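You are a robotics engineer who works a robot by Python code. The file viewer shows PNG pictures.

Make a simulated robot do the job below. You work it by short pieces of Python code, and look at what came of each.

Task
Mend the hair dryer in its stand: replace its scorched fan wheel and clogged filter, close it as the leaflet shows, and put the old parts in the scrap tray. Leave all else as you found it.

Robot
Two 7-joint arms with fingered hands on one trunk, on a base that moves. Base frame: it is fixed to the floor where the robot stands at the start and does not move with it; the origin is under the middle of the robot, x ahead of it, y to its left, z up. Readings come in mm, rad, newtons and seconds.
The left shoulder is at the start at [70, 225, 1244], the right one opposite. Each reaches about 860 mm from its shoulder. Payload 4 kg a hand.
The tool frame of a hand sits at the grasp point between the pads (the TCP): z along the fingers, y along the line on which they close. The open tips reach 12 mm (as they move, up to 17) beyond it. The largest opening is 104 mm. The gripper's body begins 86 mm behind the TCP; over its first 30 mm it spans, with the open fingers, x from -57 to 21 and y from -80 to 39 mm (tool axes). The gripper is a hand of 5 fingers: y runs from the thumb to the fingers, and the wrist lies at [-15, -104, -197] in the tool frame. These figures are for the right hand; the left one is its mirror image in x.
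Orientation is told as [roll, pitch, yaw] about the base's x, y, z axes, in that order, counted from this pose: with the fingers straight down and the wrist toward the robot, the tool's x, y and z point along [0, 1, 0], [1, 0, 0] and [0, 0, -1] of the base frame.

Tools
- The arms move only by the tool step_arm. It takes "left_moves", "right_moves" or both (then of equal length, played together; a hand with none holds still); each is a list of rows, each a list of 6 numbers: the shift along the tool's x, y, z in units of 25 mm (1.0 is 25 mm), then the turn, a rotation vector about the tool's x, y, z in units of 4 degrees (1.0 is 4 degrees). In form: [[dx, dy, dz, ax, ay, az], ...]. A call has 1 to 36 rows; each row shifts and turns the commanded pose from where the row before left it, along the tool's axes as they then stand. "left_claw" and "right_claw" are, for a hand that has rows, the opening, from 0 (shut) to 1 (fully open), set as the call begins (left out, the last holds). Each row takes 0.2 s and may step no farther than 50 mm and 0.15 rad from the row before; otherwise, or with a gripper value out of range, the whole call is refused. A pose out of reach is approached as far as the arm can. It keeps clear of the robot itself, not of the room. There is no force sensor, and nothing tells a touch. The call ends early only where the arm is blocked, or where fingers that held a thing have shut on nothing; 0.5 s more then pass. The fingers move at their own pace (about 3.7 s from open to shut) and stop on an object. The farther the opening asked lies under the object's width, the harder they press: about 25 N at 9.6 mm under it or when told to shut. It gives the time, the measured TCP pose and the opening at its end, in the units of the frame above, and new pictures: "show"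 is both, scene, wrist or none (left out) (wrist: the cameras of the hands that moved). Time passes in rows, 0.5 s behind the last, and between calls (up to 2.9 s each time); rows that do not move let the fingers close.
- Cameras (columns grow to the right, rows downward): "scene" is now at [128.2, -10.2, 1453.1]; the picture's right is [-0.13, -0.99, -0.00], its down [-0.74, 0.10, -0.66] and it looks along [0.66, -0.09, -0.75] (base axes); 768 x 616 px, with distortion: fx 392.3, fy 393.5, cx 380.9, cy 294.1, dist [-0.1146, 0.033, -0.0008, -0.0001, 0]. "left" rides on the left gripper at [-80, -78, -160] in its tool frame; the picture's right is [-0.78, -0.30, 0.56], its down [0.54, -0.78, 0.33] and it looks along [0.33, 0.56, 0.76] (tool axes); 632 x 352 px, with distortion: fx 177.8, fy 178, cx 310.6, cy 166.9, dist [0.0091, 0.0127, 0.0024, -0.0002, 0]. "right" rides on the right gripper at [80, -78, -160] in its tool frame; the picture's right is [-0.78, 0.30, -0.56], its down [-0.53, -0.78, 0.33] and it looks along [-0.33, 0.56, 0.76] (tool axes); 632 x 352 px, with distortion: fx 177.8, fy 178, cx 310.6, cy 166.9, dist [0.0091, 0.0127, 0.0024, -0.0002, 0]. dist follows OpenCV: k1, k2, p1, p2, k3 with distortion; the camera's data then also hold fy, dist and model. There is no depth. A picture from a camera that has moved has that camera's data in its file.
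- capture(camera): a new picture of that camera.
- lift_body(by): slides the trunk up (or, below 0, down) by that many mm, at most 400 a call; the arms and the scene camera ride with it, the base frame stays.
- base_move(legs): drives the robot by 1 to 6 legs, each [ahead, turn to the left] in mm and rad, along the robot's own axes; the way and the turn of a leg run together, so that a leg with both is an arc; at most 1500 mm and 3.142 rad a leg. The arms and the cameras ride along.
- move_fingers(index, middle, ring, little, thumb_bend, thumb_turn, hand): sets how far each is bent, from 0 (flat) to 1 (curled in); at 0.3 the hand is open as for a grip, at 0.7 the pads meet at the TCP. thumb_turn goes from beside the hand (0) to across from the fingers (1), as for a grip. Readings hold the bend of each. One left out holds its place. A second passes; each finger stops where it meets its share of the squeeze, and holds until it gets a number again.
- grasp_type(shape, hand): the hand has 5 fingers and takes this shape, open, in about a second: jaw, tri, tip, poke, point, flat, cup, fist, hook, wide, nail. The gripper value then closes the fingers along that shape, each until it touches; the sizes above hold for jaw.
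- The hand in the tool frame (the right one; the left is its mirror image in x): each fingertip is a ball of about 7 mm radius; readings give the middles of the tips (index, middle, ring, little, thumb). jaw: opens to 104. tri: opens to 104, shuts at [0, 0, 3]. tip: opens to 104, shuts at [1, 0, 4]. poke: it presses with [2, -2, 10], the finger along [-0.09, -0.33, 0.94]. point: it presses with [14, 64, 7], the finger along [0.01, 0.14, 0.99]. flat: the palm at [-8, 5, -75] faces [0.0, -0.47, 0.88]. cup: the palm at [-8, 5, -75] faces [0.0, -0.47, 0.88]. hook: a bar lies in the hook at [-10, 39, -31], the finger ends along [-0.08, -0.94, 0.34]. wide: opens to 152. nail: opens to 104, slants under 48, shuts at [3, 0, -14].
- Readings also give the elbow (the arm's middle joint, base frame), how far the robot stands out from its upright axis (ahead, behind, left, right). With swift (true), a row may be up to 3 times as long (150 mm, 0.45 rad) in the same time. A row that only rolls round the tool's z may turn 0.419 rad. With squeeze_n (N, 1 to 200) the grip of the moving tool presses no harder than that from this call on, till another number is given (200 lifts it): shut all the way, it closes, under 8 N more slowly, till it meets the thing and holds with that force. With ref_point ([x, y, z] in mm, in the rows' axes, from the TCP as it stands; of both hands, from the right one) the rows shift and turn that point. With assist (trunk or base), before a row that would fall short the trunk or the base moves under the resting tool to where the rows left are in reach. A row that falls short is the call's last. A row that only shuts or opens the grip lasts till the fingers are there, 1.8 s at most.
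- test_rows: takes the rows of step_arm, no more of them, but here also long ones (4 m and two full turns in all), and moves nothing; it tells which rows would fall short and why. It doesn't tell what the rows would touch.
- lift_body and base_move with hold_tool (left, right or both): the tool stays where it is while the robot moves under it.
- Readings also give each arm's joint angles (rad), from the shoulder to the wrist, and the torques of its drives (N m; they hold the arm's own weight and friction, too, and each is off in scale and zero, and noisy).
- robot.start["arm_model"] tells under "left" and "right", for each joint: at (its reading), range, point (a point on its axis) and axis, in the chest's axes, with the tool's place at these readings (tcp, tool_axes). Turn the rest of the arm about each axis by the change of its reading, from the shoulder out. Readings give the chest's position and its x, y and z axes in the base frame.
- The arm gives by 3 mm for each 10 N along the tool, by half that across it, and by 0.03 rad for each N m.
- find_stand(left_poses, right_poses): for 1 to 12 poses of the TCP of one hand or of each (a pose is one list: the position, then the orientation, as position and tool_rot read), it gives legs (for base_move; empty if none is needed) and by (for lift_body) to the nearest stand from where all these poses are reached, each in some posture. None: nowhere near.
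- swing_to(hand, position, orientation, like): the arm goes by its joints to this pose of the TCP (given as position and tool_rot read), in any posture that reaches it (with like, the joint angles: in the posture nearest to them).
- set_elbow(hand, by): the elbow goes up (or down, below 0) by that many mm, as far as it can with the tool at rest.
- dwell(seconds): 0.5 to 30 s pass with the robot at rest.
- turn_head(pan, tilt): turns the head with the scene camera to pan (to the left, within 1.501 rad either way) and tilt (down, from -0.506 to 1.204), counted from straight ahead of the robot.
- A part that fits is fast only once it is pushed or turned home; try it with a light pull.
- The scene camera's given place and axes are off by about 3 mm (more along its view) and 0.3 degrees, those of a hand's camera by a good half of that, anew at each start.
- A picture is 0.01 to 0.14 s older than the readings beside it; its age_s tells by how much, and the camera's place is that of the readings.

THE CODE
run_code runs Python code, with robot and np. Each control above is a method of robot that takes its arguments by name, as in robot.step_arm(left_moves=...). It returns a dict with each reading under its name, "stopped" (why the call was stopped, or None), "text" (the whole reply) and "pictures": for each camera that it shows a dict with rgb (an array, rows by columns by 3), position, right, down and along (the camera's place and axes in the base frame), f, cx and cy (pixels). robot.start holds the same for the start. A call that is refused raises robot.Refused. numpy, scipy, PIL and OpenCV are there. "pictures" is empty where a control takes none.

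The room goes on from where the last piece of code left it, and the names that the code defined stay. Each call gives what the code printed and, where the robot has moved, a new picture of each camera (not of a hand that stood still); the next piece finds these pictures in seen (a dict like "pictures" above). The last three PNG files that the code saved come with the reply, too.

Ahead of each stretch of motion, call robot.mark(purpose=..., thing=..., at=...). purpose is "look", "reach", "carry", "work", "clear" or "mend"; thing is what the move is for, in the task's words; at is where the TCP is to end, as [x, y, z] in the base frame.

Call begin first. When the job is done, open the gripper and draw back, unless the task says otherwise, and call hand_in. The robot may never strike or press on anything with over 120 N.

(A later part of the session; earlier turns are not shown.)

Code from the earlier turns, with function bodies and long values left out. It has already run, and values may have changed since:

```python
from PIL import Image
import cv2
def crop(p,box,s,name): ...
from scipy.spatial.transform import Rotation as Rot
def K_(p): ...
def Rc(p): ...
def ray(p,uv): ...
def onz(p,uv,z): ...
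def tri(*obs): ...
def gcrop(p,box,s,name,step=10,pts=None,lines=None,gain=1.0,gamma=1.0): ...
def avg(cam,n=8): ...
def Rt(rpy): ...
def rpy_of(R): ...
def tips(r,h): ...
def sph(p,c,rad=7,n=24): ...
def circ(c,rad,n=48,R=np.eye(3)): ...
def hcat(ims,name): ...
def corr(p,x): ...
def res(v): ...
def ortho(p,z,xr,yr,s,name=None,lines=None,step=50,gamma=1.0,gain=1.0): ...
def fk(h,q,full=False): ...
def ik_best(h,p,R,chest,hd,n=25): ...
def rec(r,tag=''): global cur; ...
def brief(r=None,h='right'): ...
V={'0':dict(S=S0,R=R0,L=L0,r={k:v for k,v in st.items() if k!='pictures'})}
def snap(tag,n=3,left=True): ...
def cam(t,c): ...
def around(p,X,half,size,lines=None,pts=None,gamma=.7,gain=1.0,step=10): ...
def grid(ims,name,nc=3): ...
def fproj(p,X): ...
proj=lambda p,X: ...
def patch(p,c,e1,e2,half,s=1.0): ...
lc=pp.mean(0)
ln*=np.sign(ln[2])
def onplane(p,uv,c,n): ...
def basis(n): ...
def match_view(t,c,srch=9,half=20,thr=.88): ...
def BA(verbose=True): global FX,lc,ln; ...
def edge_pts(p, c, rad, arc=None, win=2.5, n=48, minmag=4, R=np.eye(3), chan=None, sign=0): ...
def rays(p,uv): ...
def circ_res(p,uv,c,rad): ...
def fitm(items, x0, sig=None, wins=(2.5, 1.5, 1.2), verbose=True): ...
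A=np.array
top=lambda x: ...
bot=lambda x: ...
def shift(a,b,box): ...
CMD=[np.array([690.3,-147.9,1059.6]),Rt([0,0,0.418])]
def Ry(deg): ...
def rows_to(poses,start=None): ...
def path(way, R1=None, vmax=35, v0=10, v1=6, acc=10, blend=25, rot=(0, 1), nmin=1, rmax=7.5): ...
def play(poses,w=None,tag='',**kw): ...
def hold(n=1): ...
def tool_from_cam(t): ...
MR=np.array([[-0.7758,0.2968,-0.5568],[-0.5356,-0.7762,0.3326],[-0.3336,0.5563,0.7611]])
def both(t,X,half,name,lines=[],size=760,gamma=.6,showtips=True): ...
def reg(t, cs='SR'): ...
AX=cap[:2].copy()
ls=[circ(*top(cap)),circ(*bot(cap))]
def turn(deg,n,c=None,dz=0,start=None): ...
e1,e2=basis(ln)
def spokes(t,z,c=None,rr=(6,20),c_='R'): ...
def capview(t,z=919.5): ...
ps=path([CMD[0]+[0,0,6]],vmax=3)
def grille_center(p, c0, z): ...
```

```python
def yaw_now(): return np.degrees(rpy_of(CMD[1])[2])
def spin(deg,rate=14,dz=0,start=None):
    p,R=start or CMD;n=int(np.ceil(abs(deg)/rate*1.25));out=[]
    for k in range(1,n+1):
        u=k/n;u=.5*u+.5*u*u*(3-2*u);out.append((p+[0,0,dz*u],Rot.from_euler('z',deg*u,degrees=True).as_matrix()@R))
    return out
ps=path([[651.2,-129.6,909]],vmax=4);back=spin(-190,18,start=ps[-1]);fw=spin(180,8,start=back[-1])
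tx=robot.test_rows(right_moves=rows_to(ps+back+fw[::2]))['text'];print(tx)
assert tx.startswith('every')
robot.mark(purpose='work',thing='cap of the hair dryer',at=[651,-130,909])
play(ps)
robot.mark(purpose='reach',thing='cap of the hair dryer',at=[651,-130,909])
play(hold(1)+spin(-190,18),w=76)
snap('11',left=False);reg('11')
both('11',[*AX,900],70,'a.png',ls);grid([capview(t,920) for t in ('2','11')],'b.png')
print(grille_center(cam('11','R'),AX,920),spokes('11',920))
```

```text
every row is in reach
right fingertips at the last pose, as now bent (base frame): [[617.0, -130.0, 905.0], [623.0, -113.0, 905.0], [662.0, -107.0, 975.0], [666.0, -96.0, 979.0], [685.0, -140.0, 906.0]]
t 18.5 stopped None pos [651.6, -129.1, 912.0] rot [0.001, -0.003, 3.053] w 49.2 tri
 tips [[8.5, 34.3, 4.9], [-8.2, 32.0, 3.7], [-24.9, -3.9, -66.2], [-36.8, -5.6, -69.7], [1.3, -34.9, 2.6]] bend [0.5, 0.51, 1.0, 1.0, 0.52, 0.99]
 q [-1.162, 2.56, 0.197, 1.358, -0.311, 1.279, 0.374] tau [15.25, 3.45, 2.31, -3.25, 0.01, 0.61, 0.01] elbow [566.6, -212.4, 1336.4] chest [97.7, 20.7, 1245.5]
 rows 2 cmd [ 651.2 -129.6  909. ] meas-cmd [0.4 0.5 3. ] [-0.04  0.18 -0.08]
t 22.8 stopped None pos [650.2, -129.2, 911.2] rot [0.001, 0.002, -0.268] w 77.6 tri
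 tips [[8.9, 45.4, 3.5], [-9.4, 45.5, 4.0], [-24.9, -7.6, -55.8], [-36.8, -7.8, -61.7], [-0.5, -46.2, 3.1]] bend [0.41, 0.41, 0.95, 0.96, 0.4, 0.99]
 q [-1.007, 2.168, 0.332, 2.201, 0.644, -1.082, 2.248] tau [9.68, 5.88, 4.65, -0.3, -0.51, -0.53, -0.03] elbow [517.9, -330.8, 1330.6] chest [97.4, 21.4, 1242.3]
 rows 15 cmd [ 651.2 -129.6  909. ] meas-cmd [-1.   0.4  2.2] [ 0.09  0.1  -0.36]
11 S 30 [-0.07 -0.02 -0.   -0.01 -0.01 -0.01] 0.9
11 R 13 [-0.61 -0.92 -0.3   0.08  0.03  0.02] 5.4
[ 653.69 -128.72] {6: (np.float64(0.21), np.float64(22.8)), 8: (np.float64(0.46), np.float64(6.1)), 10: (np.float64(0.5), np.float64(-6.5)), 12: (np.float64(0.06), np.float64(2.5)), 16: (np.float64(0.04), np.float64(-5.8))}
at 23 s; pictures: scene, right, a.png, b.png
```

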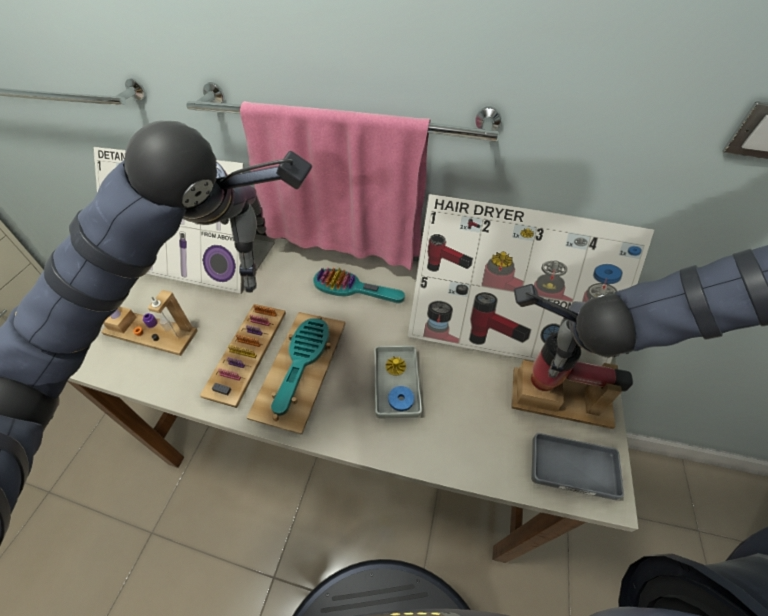

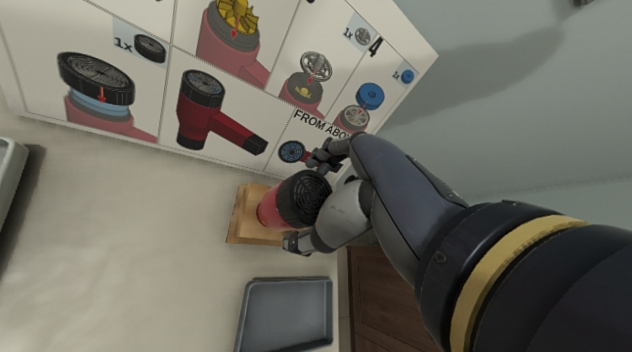

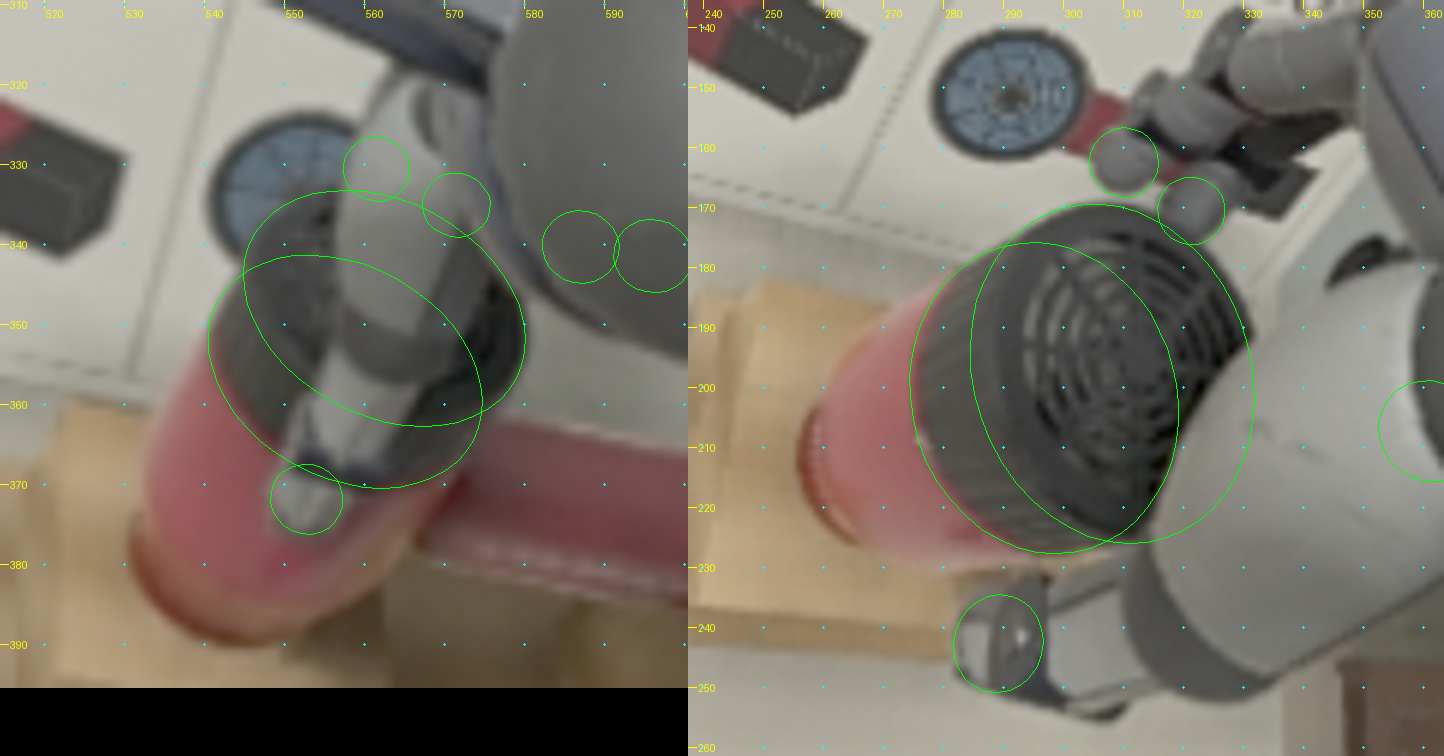

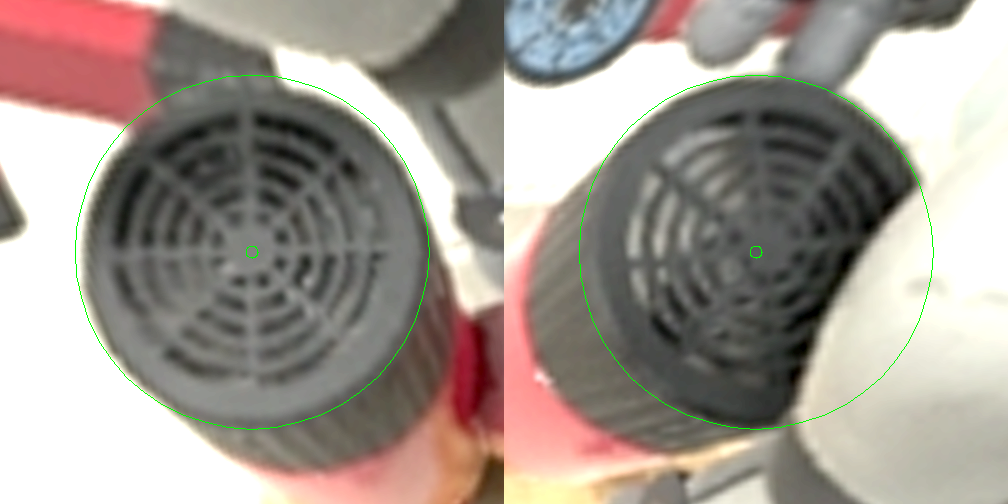

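```python
gcrop(V['11']['R'],(40,0,420,140),4,'a.png',step=0,gain=1.3,gamma=.8)
ims=[]
for k,uv in ((('11','R'),(502,272)),(('11','R'),(441,310)),(('6','R'),(550,283)),(('3','R'),(603,290)),(('11','R'),(550,280)),(('2','R'),(603,287))):
    X=onplane(cam('1','S'),uv,lc,ln);p=cam(*k);g=np.arange(-45,45,.2);A_,B_=np.meshgrid(g,g);q=fproj(p,X+np.outer(A_.ravel(),e1)+np.outer(B_.ravel(),e2)).astype(np.float32)
    a=cv2.remap(p['f32'].astype(np.float32),q[:,0].reshape(A_.shape),q[:,1].reshape(A_.shape),cv2.INTER_CUBIC);ims.append(Image.fromarray((np.clip(a/190,0,1)**.8*255).astype(np.uint8)))
grid(ims,'b.png')
def gap(t,z=None):
    p=cam(t,'R');z=z or V[t]['r']['right_position'][2]+10.5;c=grille_center(p,AX,z)
    x=fitm([(p,lambda x:(A([c[0],c[1],x[0]]),29.5),(-60,25),[1,-1,0])],[z-27.5],verbose=False);print(t,'grille',c,z,'top to red',round(z-x[0],1),'red at',x)
gap('2',920.5);gap('3',920.5);gap('11',921.5)
for t in ('2','3','11'):
    p=cam(t,'R');R=Rc(p);U,_,Vt=np.linalg.svd(R.T@MR);print(t,tool_from_cam(t)[0],V[t]['r']['right_position'])
```

```text
2 grille [ 651.69 -130.02] 920.5 top to red 25.9 red at [894.59]
3 grille [ 651.59 -130.32] 920.5 top to red 26.5 red at [894.01]
11 grille [ 653.09 -127.82] 921.5 top to red 24.4 red at [897.12]
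2 [ 650.92 -131.01  942.08] [650.8, -130.0, 942.0]
3 [ 651.41 -129.5   909.61] [651.1, -129.5, 909.1]
11 [ 650.75 -130.6   910.37] [650.2, -129.2, 911.2]
at 23 s; pictures: a.png, b.png
```

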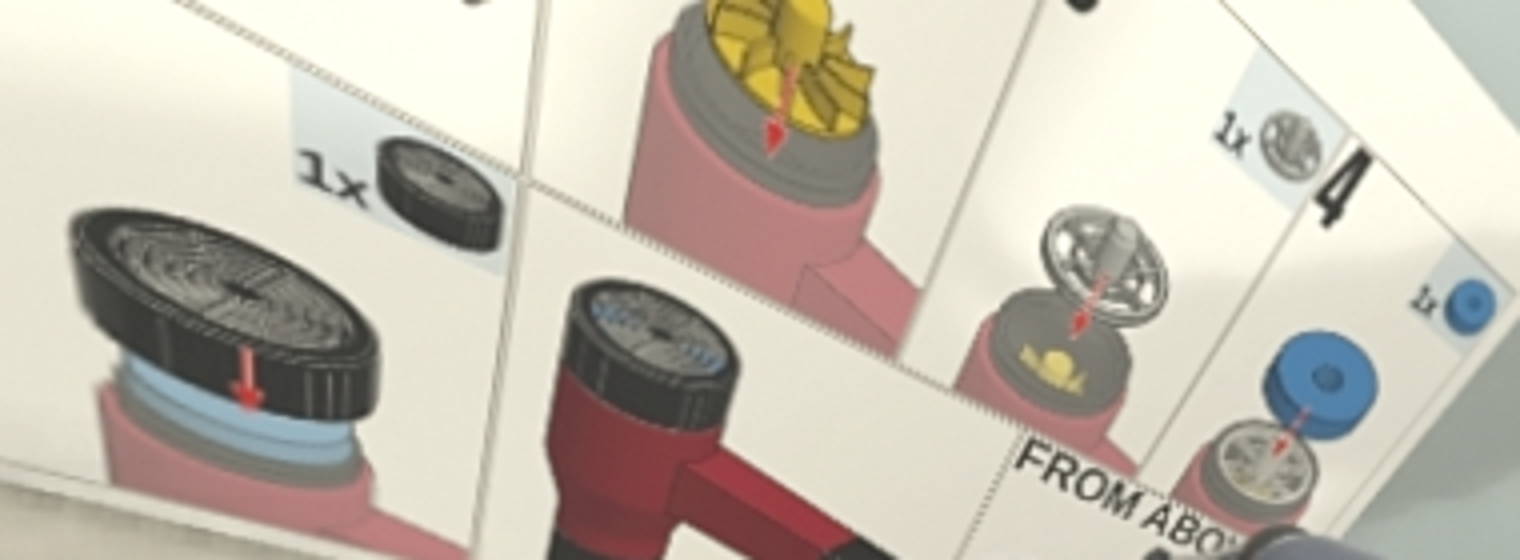

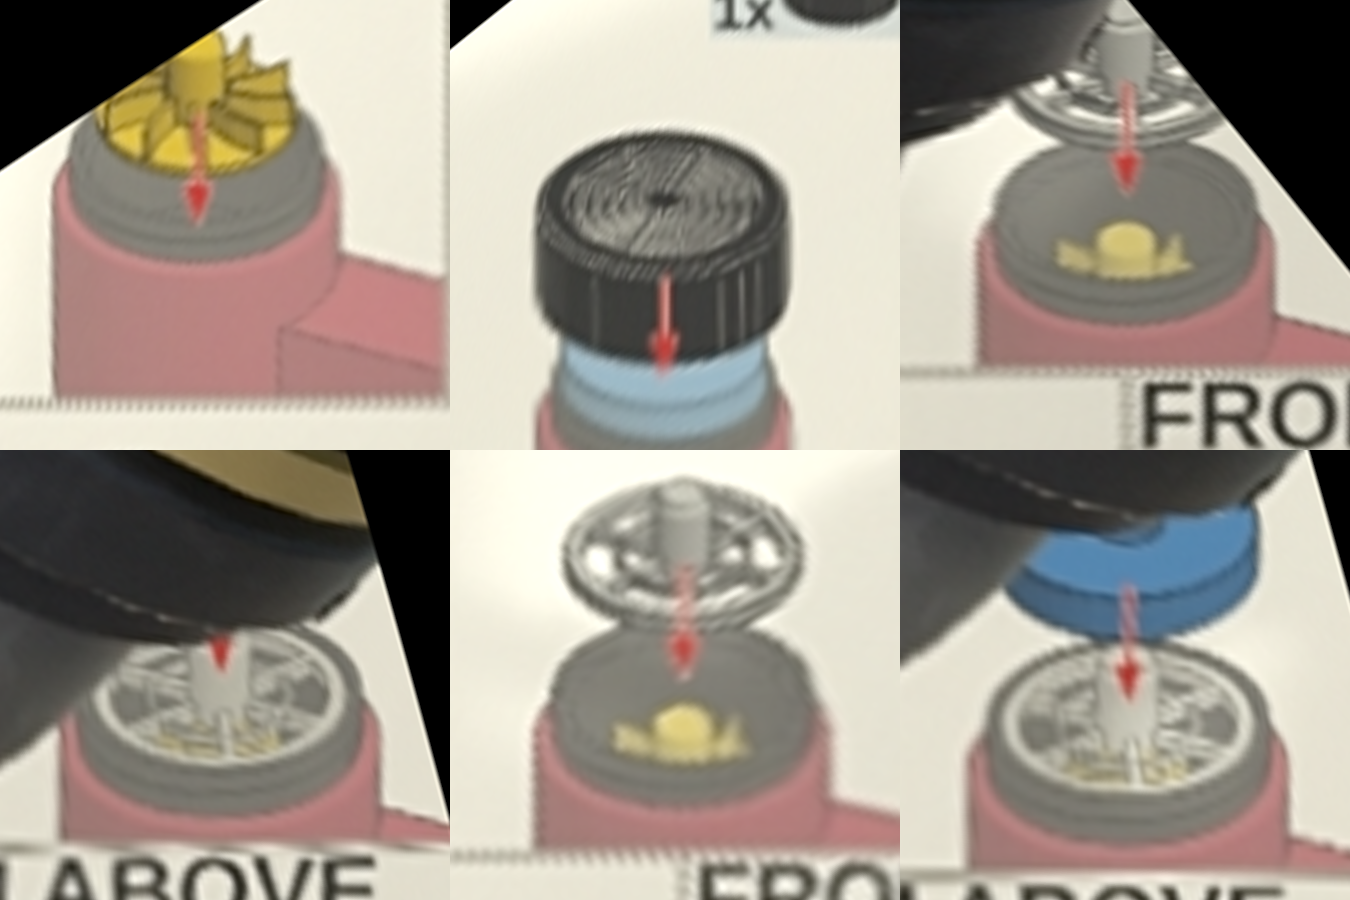

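```python
robot.mark(purpose='work',thing='cap of the hair dryer',at=[651,-130,913])
play(hold(1),w=0,squeeze_n=15)
snap('12',left=False);reg('12');gap('12')
play(spin(100,11,dz=3))
snap('13',left=False);reg('13');gap('13')
both('13',[*AX,890],85,'a.png',ls)
hcat([gcrop(V[t]['S'],(505,320,645,435),5,None,gamma=.7) for t in ('3','13')],'b.png')
```

```text
t 24.7 stopped None pos [651.6, -129.6, 908.8] rot [0.002, 0.003, -0.265] w 51.6 tri
 tips [[8.9, 31.4, 4.1], [-9.0, 32.4, 4.5], [-24.8, -6.0, -61.1], [-36.2, -8.0, -66.9], [-2.4, -35.0, 3.1]] bend [0.51, 0.51, 0.99, 1.0, 0.51, 1.0]
 q [-1.007, 2.168, 0.332, 2.199, 0.641, -1.08, 2.246] tau [9.56, 5.91, 4.73, 0.29, -0.55, -0.52, 0.07] elbow [517.9, -330.8, 1330.6] chest [97.3, 20.3, 1242.6]
 rows 1 cmd [ 651.2 -129.6  909. ] meas-cmd [ 0.4  0.  -0.2] [ 0.16  0.14 -0.18]
12 S 30 [-0.03  0.01 -0.07 -0.01  0.   -0.01] 0.6
12 R 14 [-0.97  0.08 -0.95  0.03 -0.02 -0.09] 6.2
12 grille [ 652.49 -133.82] 919.3 top to red 32.0 red at [887.29]
t 28.4 stopped None pos [651.9, -129.9, 912.0] rot [0.001, -0.001, 1.482] w 50.2 tri
 tips [[9.1, 32.7, 4.6], [-9.0, 32.4, 4.5], [-25.0, -4.8, -66.8], [-36.7, -4.9, -71.1], [0.3, -34.8, 3.0]] bend [0.5, 0.5, 1.0, 1.0, 0.5, 1.0]
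 q [-0.829, 2.143, 0.016, 1.784, 0.002, 0.456, 1.293] tau [10.91, 8.33, 5.78, -1.83, 0.4, 0.31, 0.03] elbow [499.2, -350.3, 1348.4] chest [97.4, 20.3, 1243.1]
 rows 12 cmd [ 651.2 -129.6  912. ] meas-cmd [ 0.7 -0.3  0. ] [ 0.06  0.05 -0.09]
13 S 30 [ 0.01 -0.04  0.04 -0.02 -0.   -0.03] 3.8
13 R 12 [-0.25  0.75 -0.01 -0.09 -0.02  0.03] 2.2
13 grille [ 652.79 -130.82] 922.5 top to red 28.5 red at [894.02]
at 28 s; pictures: scene, right, a.png, b.png
```

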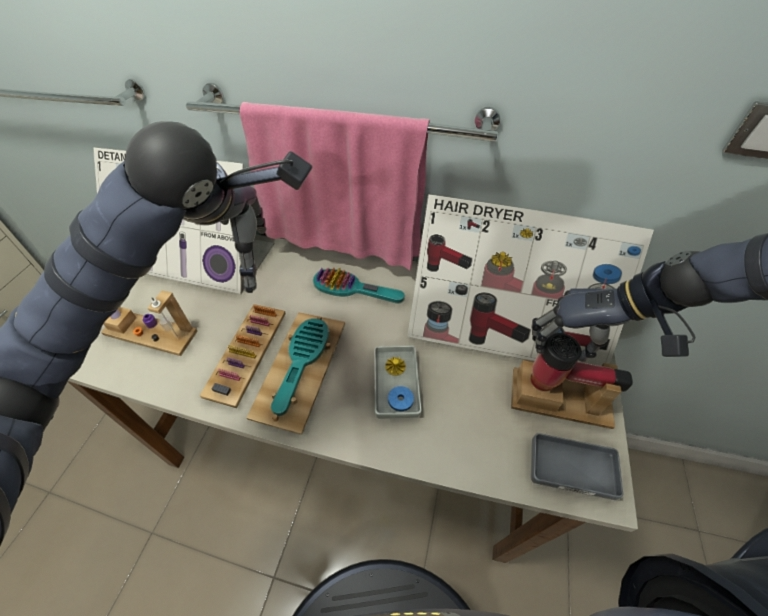

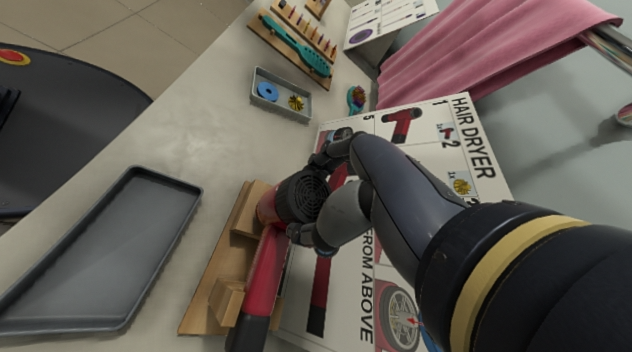

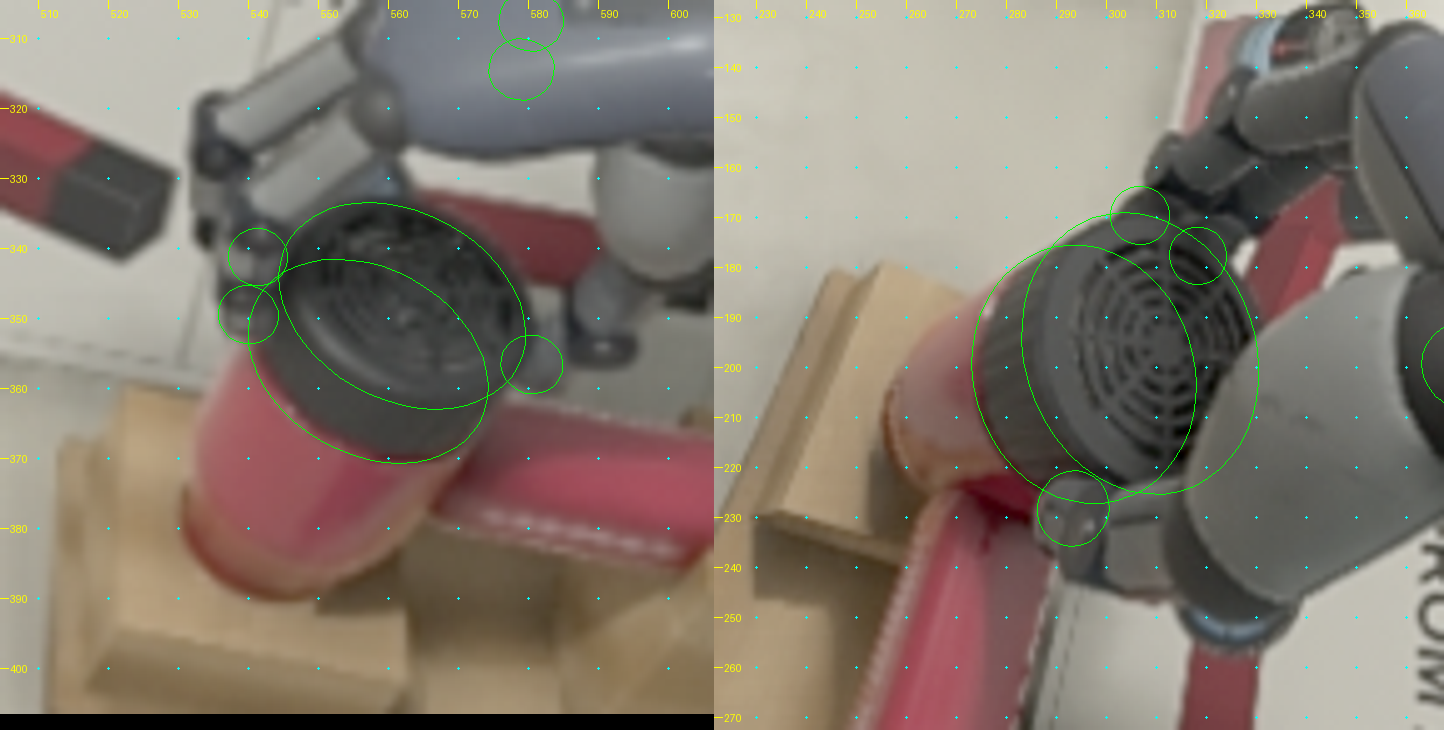

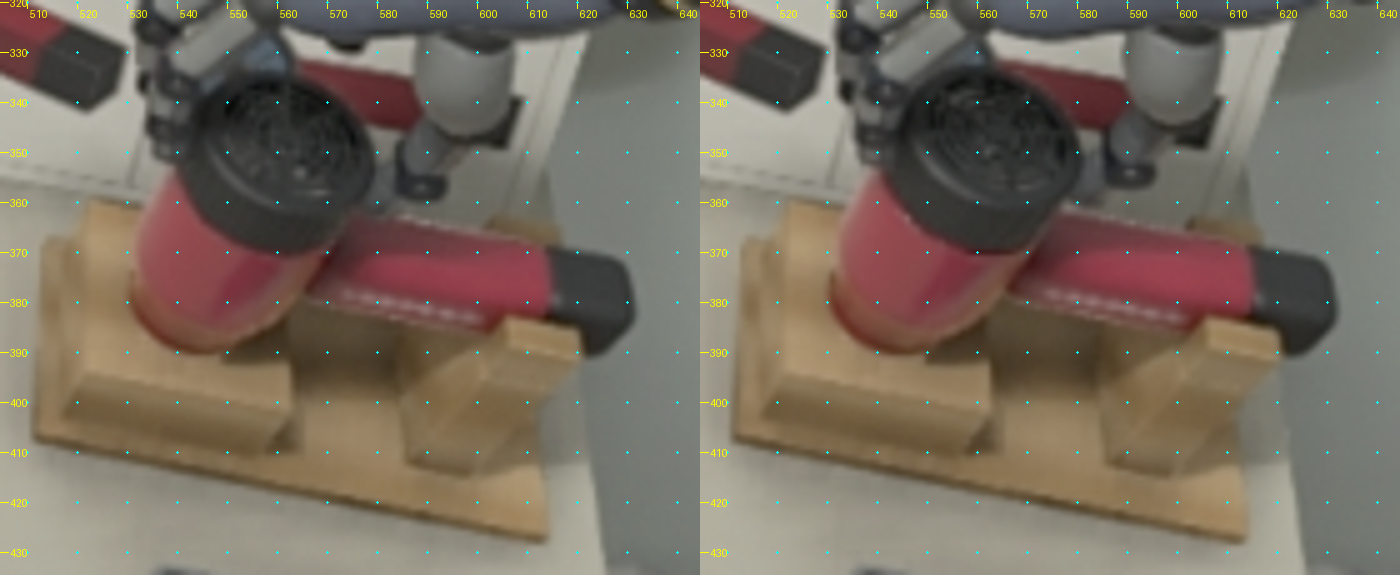

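```python
robot.mark(purpose='work',thing='cap of the hair dryer',at=[651,-130,918])
play(path([CMD[0]+[-.4,0,6]],vmax=3))
snap('14',left=False);reg('14');gap('14')
both('14',[*AX,890],85,'a.png',ls)
hcat([gcrop(V[t]['S'],(505,320,645,435),5,None,gamma=.7) for t in ('13','14')],'b.png')
```

```text
t 29.4 stopped None pos [651.5, -130.8, 918.4] rot [0.001, -0.003, 1.484] w 50.1 tri
 tips [[9.6, 31.9, 3.2], [-9.0, 32.4, 4.5], [-25.0, -4.8, -66.8], [-36.7, -4.9, -71.1], [0.3, -35.9, 3.4]] bend [0.5, 0.51, 1.0, 1.0, 0.49, 1.0]
 q [-0.799, 2.147, -0.003, 1.792, 0.002, 0.463, 1.3] tau [11.96, 9.19, 5.44, -1.66, 0.53, 0.37, 0.12] elbow [495.1, -353.6, 1355.2] chest [97.6, 20.1, 1243.1]
 rows 3 cmd [ 650.8 -129.6  918. ] meas-cmd [ 0.7 -1.2  0.4] [0.18 0.04 0.03]
14 S 30 [-0.01 -0.02  0.01 -0.01 -0.   -0.02] 1.2
14 R 11 [-0.37  0.52  0.07 -0.08 -0.04  0.  ] 1.6
14 grille [ 653.09 -131.32] 928.9 top to red 28.6 red at [900.27]
at 29 s; pictures: scene, right, a.png, b.png
```

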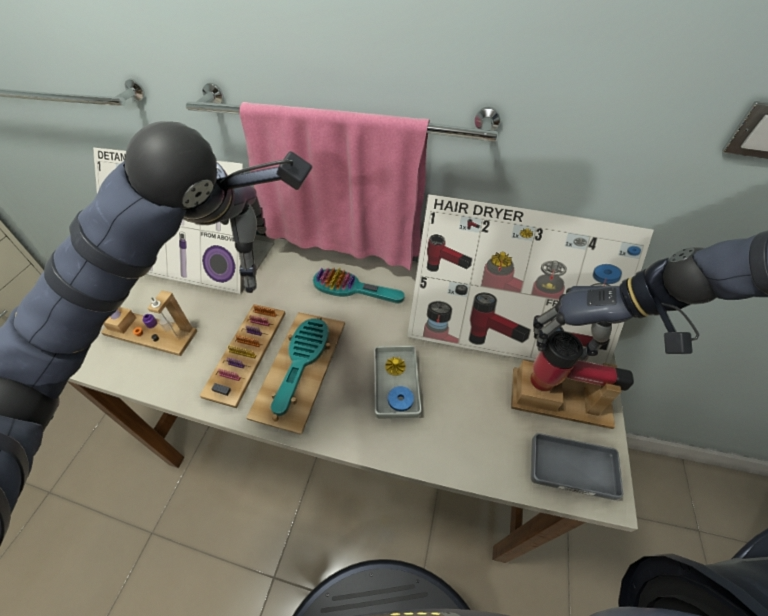

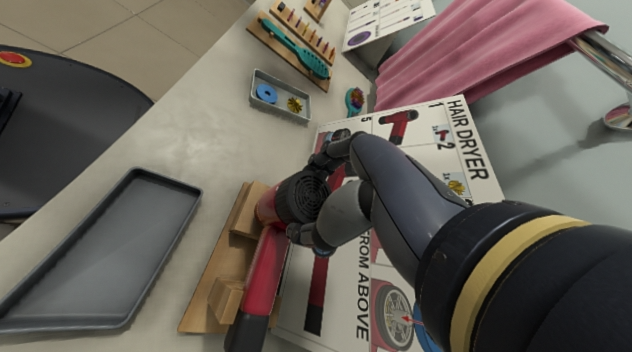

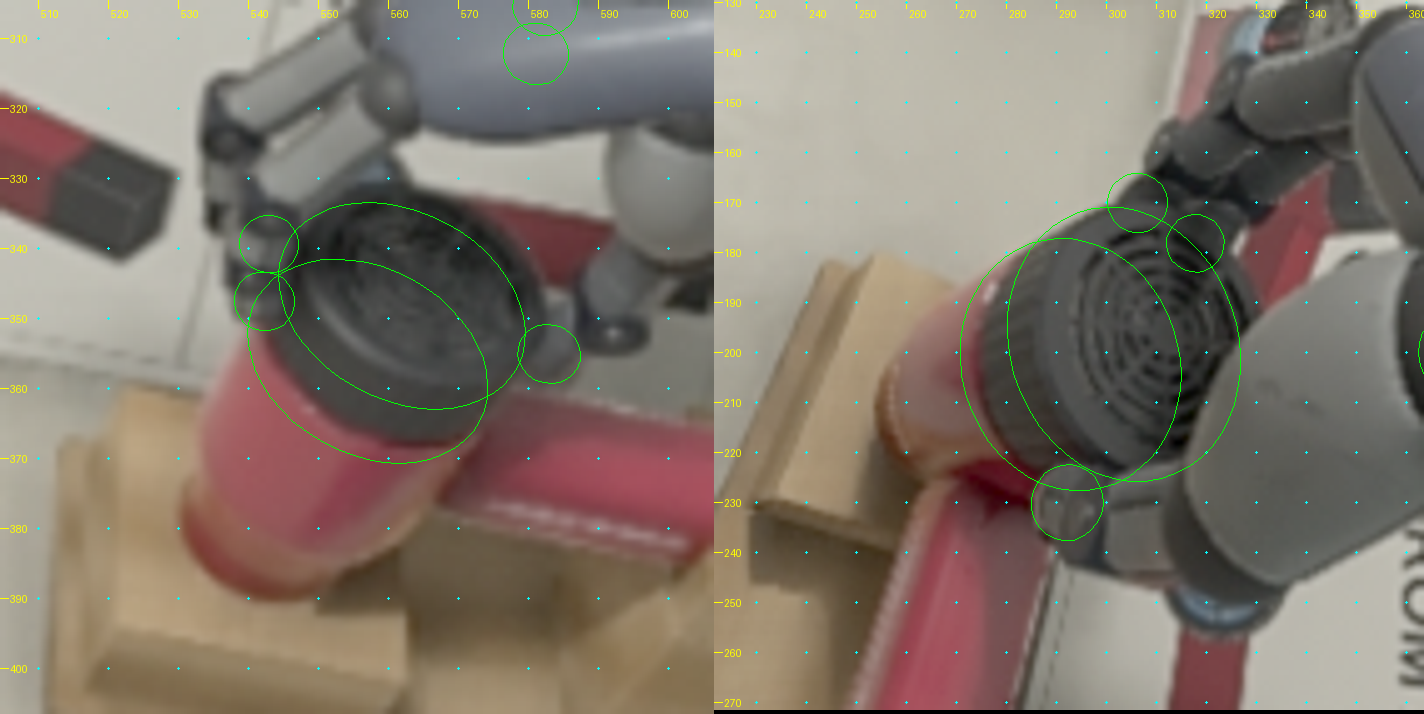

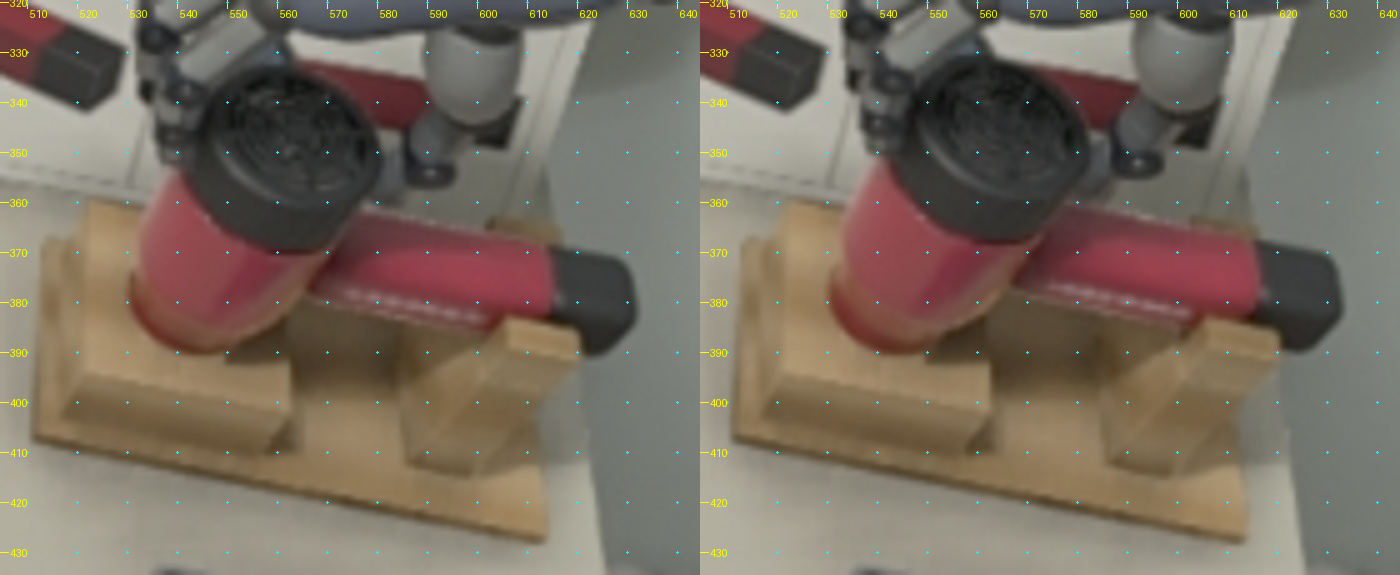

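```python
def body_up(t):
    # rise of the barrel from its shoulder's place in the scene picture
    out=[]
    for k in ('3',t):
        p=cam(k,'S');az=np.arctan2(p['position'][1]-AX[1],p['position'][0]-AX[0]);zs=np.arange(815,880,.25);pr=0
        for a in np.radians([-25,-12,0,12,25]):
            uv=fproj(p,np.c_[np.full(len(zs),AX[0]+29*np.cos(az+a)),np.full(len(zs),AX[1]+29*np.sin(az+a)),zs]).astype(np.float32)
            I=cv2.remap(p['f32'].astype(np.float32),uv[None,:,0],uv[None,:,1],cv2.INTER_CUBIC)[0];pr=pr+(I[:,2]-I[:,1])/I.sum(1)
        g=pr[16:]-pr[:-16];w=np.clip(g-.6*g[60:].max(),0,None);w[:60]=0;out.append(w@zs[8:-8]/w.sum())
    return round(out[1]-out[0],1)
print({t:body_up(t) for t in ('2','4','5','6','7','8','9','10','11','12','13','14')})
robot.mark(purpose='work',thing='cap of the hair dryer',at=[651,-130,915])
play(spin(82,12,dz=-3))
snap('15',left=False);reg('15','S');gap('15');print('up',body_up('15'))
both('15',[*AX,890],85,'a.png',ls)
```

```text
{'2': np.float64(-0.8), '4': np.float64(8.1), '5': np.float64(-0.8), '6': np.float64(2.6), '7': np.float64(9.6), '8': np.float64(1.4), '9': np.float64(1.9), '10': np.float64(6.7), '11': np.float64(1.1), '12': np.float64(1.1), '13': np.float64(2.1), '14': np.float64(7.4)}
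t 31.6 stopped None pos [650.1, -130.1, 916.8] rot [0.0, -0.004, 2.915] w 50.1 tri
 tips [[9.6, 31.9, 3.2], [-9.0, 32.4, 4.5], [-25.0, -4.8, -66.8], [-36.7, -4.9, -71.1], [0.3, -35.9, 3.4]] bend [0.5, 0.51, 1.0, 1.0, 0.5, 1.0]
 q [-1.162, 2.447, 0.309, 1.372, -0.386, 1.286, 0.539] tau [16.37, 4.73, 4.64, -2.86, 0.58, 0.89, 0.05] elbow [560.1, -247.9, 1327.6] chest [97.6, 20.6, 1242.8]
 rows 9 cmd [ 650.8 -129.6  915. ] meas-cmd [-0.7 -0.5  1.8] [0.05 0.22 0.02]
15 S 26 [-0.14 -0.04 -0.1  -0.01  0.01 -0.01] 1.7
15 grille [ 652.39 -130.32] 927.3 top to red 29.8 red at [897.48]
up 6.2
at 32 s; pictures: scene, right, a.png
```

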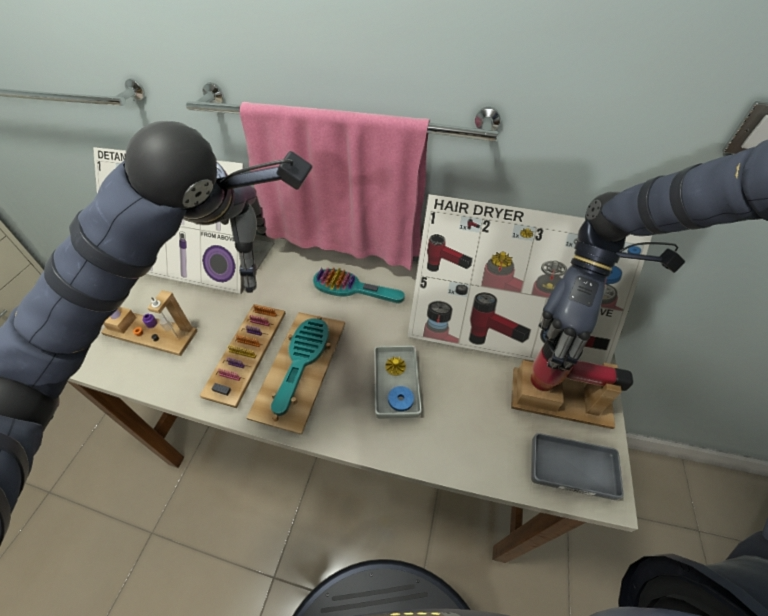

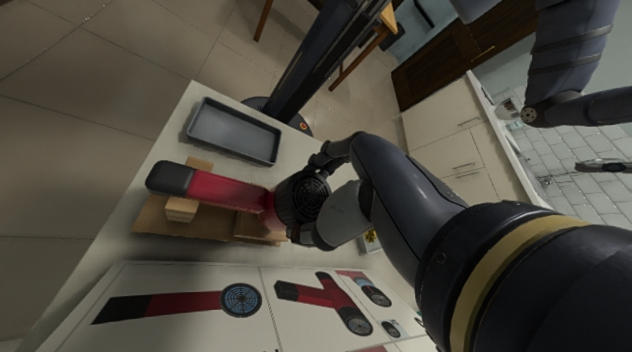

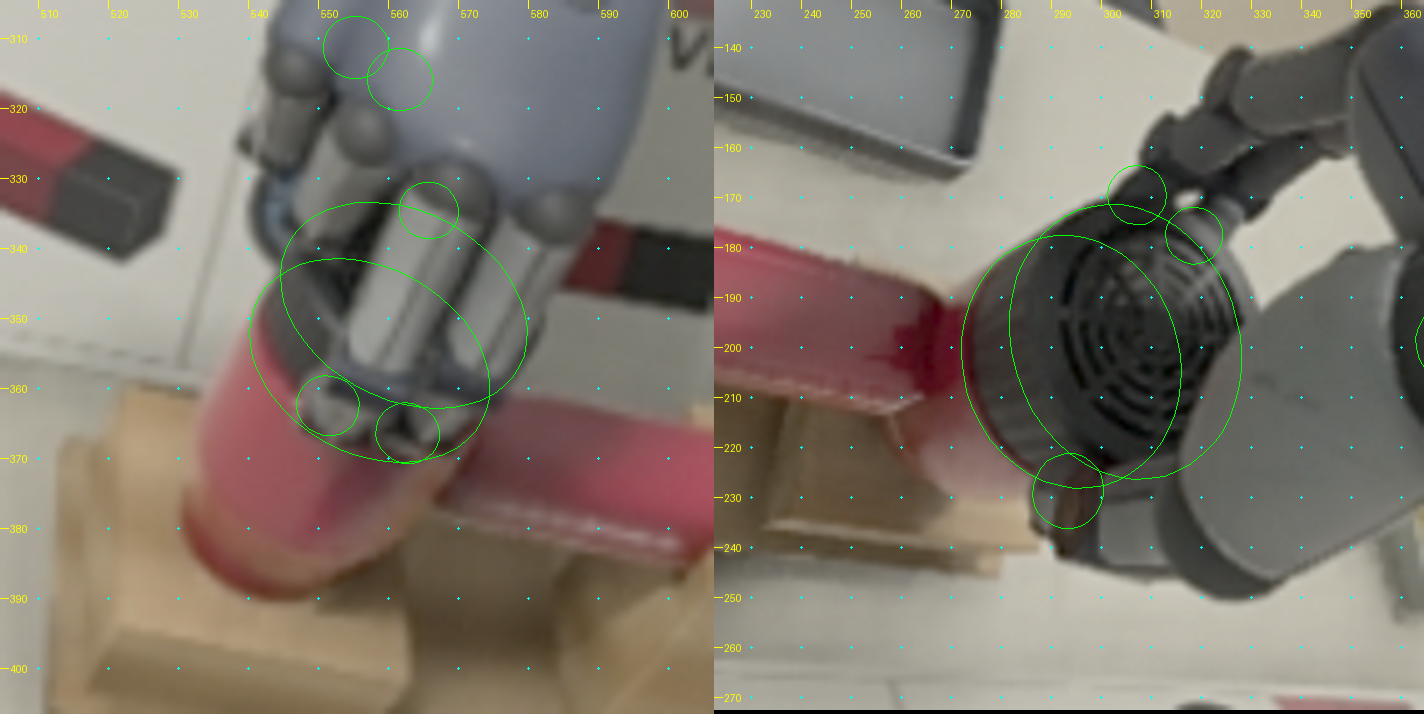

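```python
play(path([[651.0,-129.8,910]],vmax=4))
robot.mark(purpose='reach',thing='cap of the hair dryer',at=[651,-130,912])
play(hold(1)+spin(-182,18,dz=2.5),w=74)
robot.mark(purpose='work',thing='cap of the hair dryer',at=[651,-130,917])
play(hold(1)+spin(105,11,dz=4.5),w=0,squeeze_n=15)
snap('16',left=False);reg('16');gap('16');print('up',body_up('16'))
both('16',[*AX,890],85,'a.png',ls)
```

```text
t 32.3 stopped None pos [651.2, -131.4, 912.4] rot [0.0, -0.004, 2.913] w 50.1 tri
 tips [[9.6, 31.9, 3.2], [-9.0, 32.4, 4.5], [-25.0, -4.8, -66.8], [-36.7, -4.9, -71.1], [0.3, -35.9, 3.4]] bend [0.5, 0.51, 1.0, 1.0, 0.5, 1.0]
 q [-1.161, 2.489, 0.248, 1.367, -0.319, 1.264, 0.494] tau [16.44, 4.42, 3.49, -3.03, 0.35, 0.73, 0.02] elbow [563.1, -236.9, 1329.8] chest [98.1, 20.5, 1243.2]
 rows 2 cmd [ 651.  -129.8  910. ] meas-cmd [ 0.2 -1.6  2.4] [ 0.05  0.22 -0.1 ]
t 36.5 stopped None pos [650.3, -130.3, 914.6] rot [0.001, -0.004, -0.266] w 76.2 tri
 tips [[7.1, 44.3, 3.7], [-8.9, 44.6, 4.0], [-24.4, -7.3, -55.8], [-36.3, -7.9, -62.4], [0.6, -45.1, 2.9]] bend [0.41, 0.42, 0.95, 0.96, 0.4, 0.99]
 q [-1.011, 2.138, 0.36, 2.21, 0.644, -1.107, 2.211] tau [9.8, 5.22, 4.97, -0.31, -0.52, -0.47, 0.01] elbow [516.2, -342.5, 1326.2] chest [98.0, 19.8, 1244.0]
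 rows 14 cmd [ 651.  -129.8  912.5] meas-cmd [-0.7 -0.5  2.1] [-0.   -0.24 -0.24]
t 40.8 stopped None pos [650.5, -130.5, 916.6] rot [-0.003, -0.005, 1.57] w 51.0 tri
 tips [[8.9, 33.5, 4.1], [-8.9, 32.7, 4.5], [-25.3, -4.3, -65.4], [-36.6, -6.0, -70.0], [1.1, -34.7, 3.6]] bend [0.5, 0.51, 1.0, 1.0, 0.51, 1.0]
 q [-0.831, 2.166, 0.01, 1.758, 0.017, 0.527, 1.225] tau [11.91, 8.89, 5.84, -1.55, 0.59, 0.24, 0.09] elbow [503.6, -346.4, 1352.2] chest [98.7, 19.5, 1244.2]
 rows 13 cmd [ 651.  -129.8  917. ] meas-cmd [-0.5 -0.7 -0.4] [ 0.29 -0.17 -0.05]
16 S 30 [-0.   -0.05  0.02 -0.01 -0.   -0.02] 2.8
16 R 10 [ 0.38 -0.79  0.36  0.07  0.04 -0.01] 2.1
16 grille [ 651.09 -131.82] 927.1 top to red 30.3 red at [896.84]
up 2.1
at 41 s; pictures: scene, right, a.png
```

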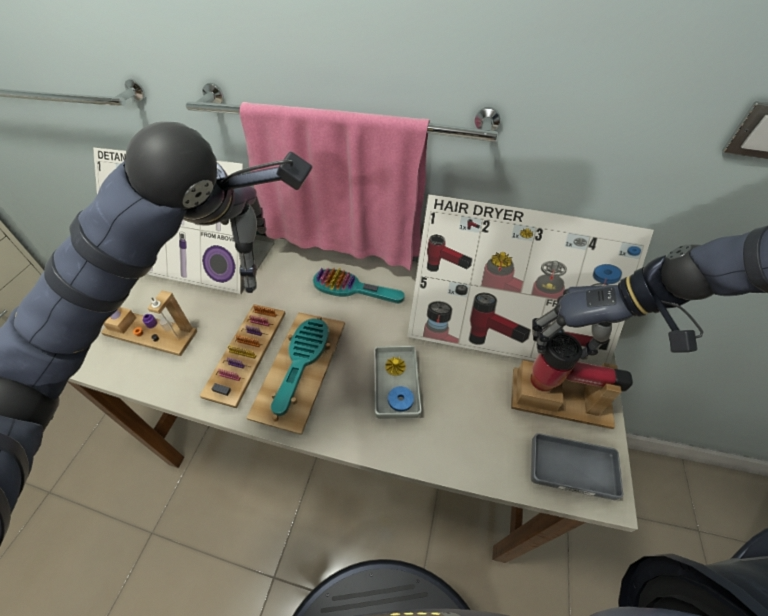

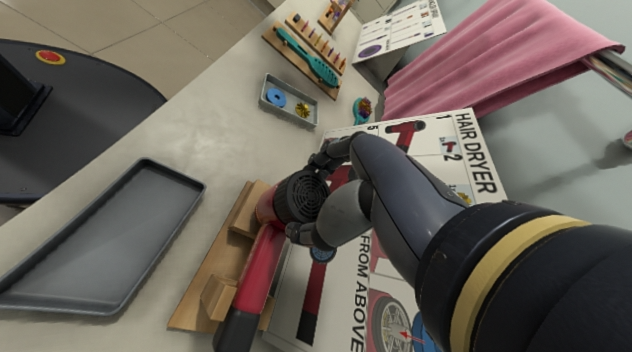

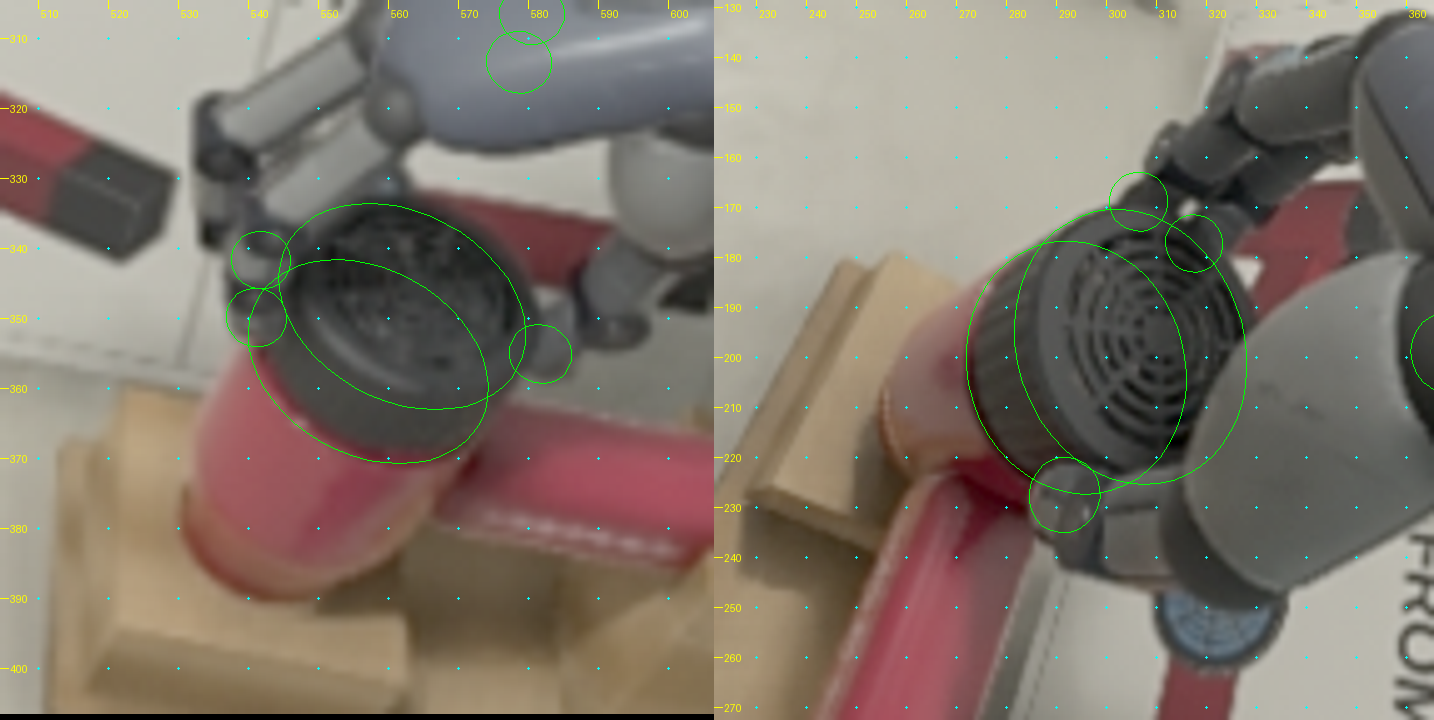

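```python
play(spin(76,12,dz=1.0))
snap('17',left=False);reg('17','S');gap('17');print('up',body_up('17'))
both('17',[*AX,890],85,'a.png',ls)
hcat([gcrop(V[t]['S'],(505,320,645,435),4,None,gamma=.7) for t in ('9','15','17')],'b.png')
```

```text
t 42.9 stopped None pos [651.8, -130.7, 917.3] rot [0.003, -0.005, 2.896] w 51.0 tri
 tips [[8.9, 33.5, 4.1], [-8.9, 32.7, 4.5], [-25.3, -4.3, -65.4], [-37.4, -4.8, -70.3], [-0.1, -34.6, 2.9]] bend [0.5, 0.5, 1.0, 1.0, 0.51, 1.0]
 q [-1.154, 2.457, 0.284, 1.37, -0.356, 1.281, 0.538] tau [16.25, 4.9, 4.28, -3.26, 0.58, 0.81, 0.06] elbow [558.4, -243.4, 1330.7] chest [98.4, 19.5, 1244.2]
 rows 8 cmd [ 651.  -129.8  918. ] meas-cmd [ 0.8 -0.9 -0.7] [-0.1   0.32 -0.07]
17 S 26 [-0.14 -0.03 -0.09 -0.01  0.01 -0.01] 1.6
17 grille [ 651.39 -131.02] 927.8 top to red 30.6 red at [897.22]
up 3.3
at 43 s; pictures: scene, right, a.png, b.png
```

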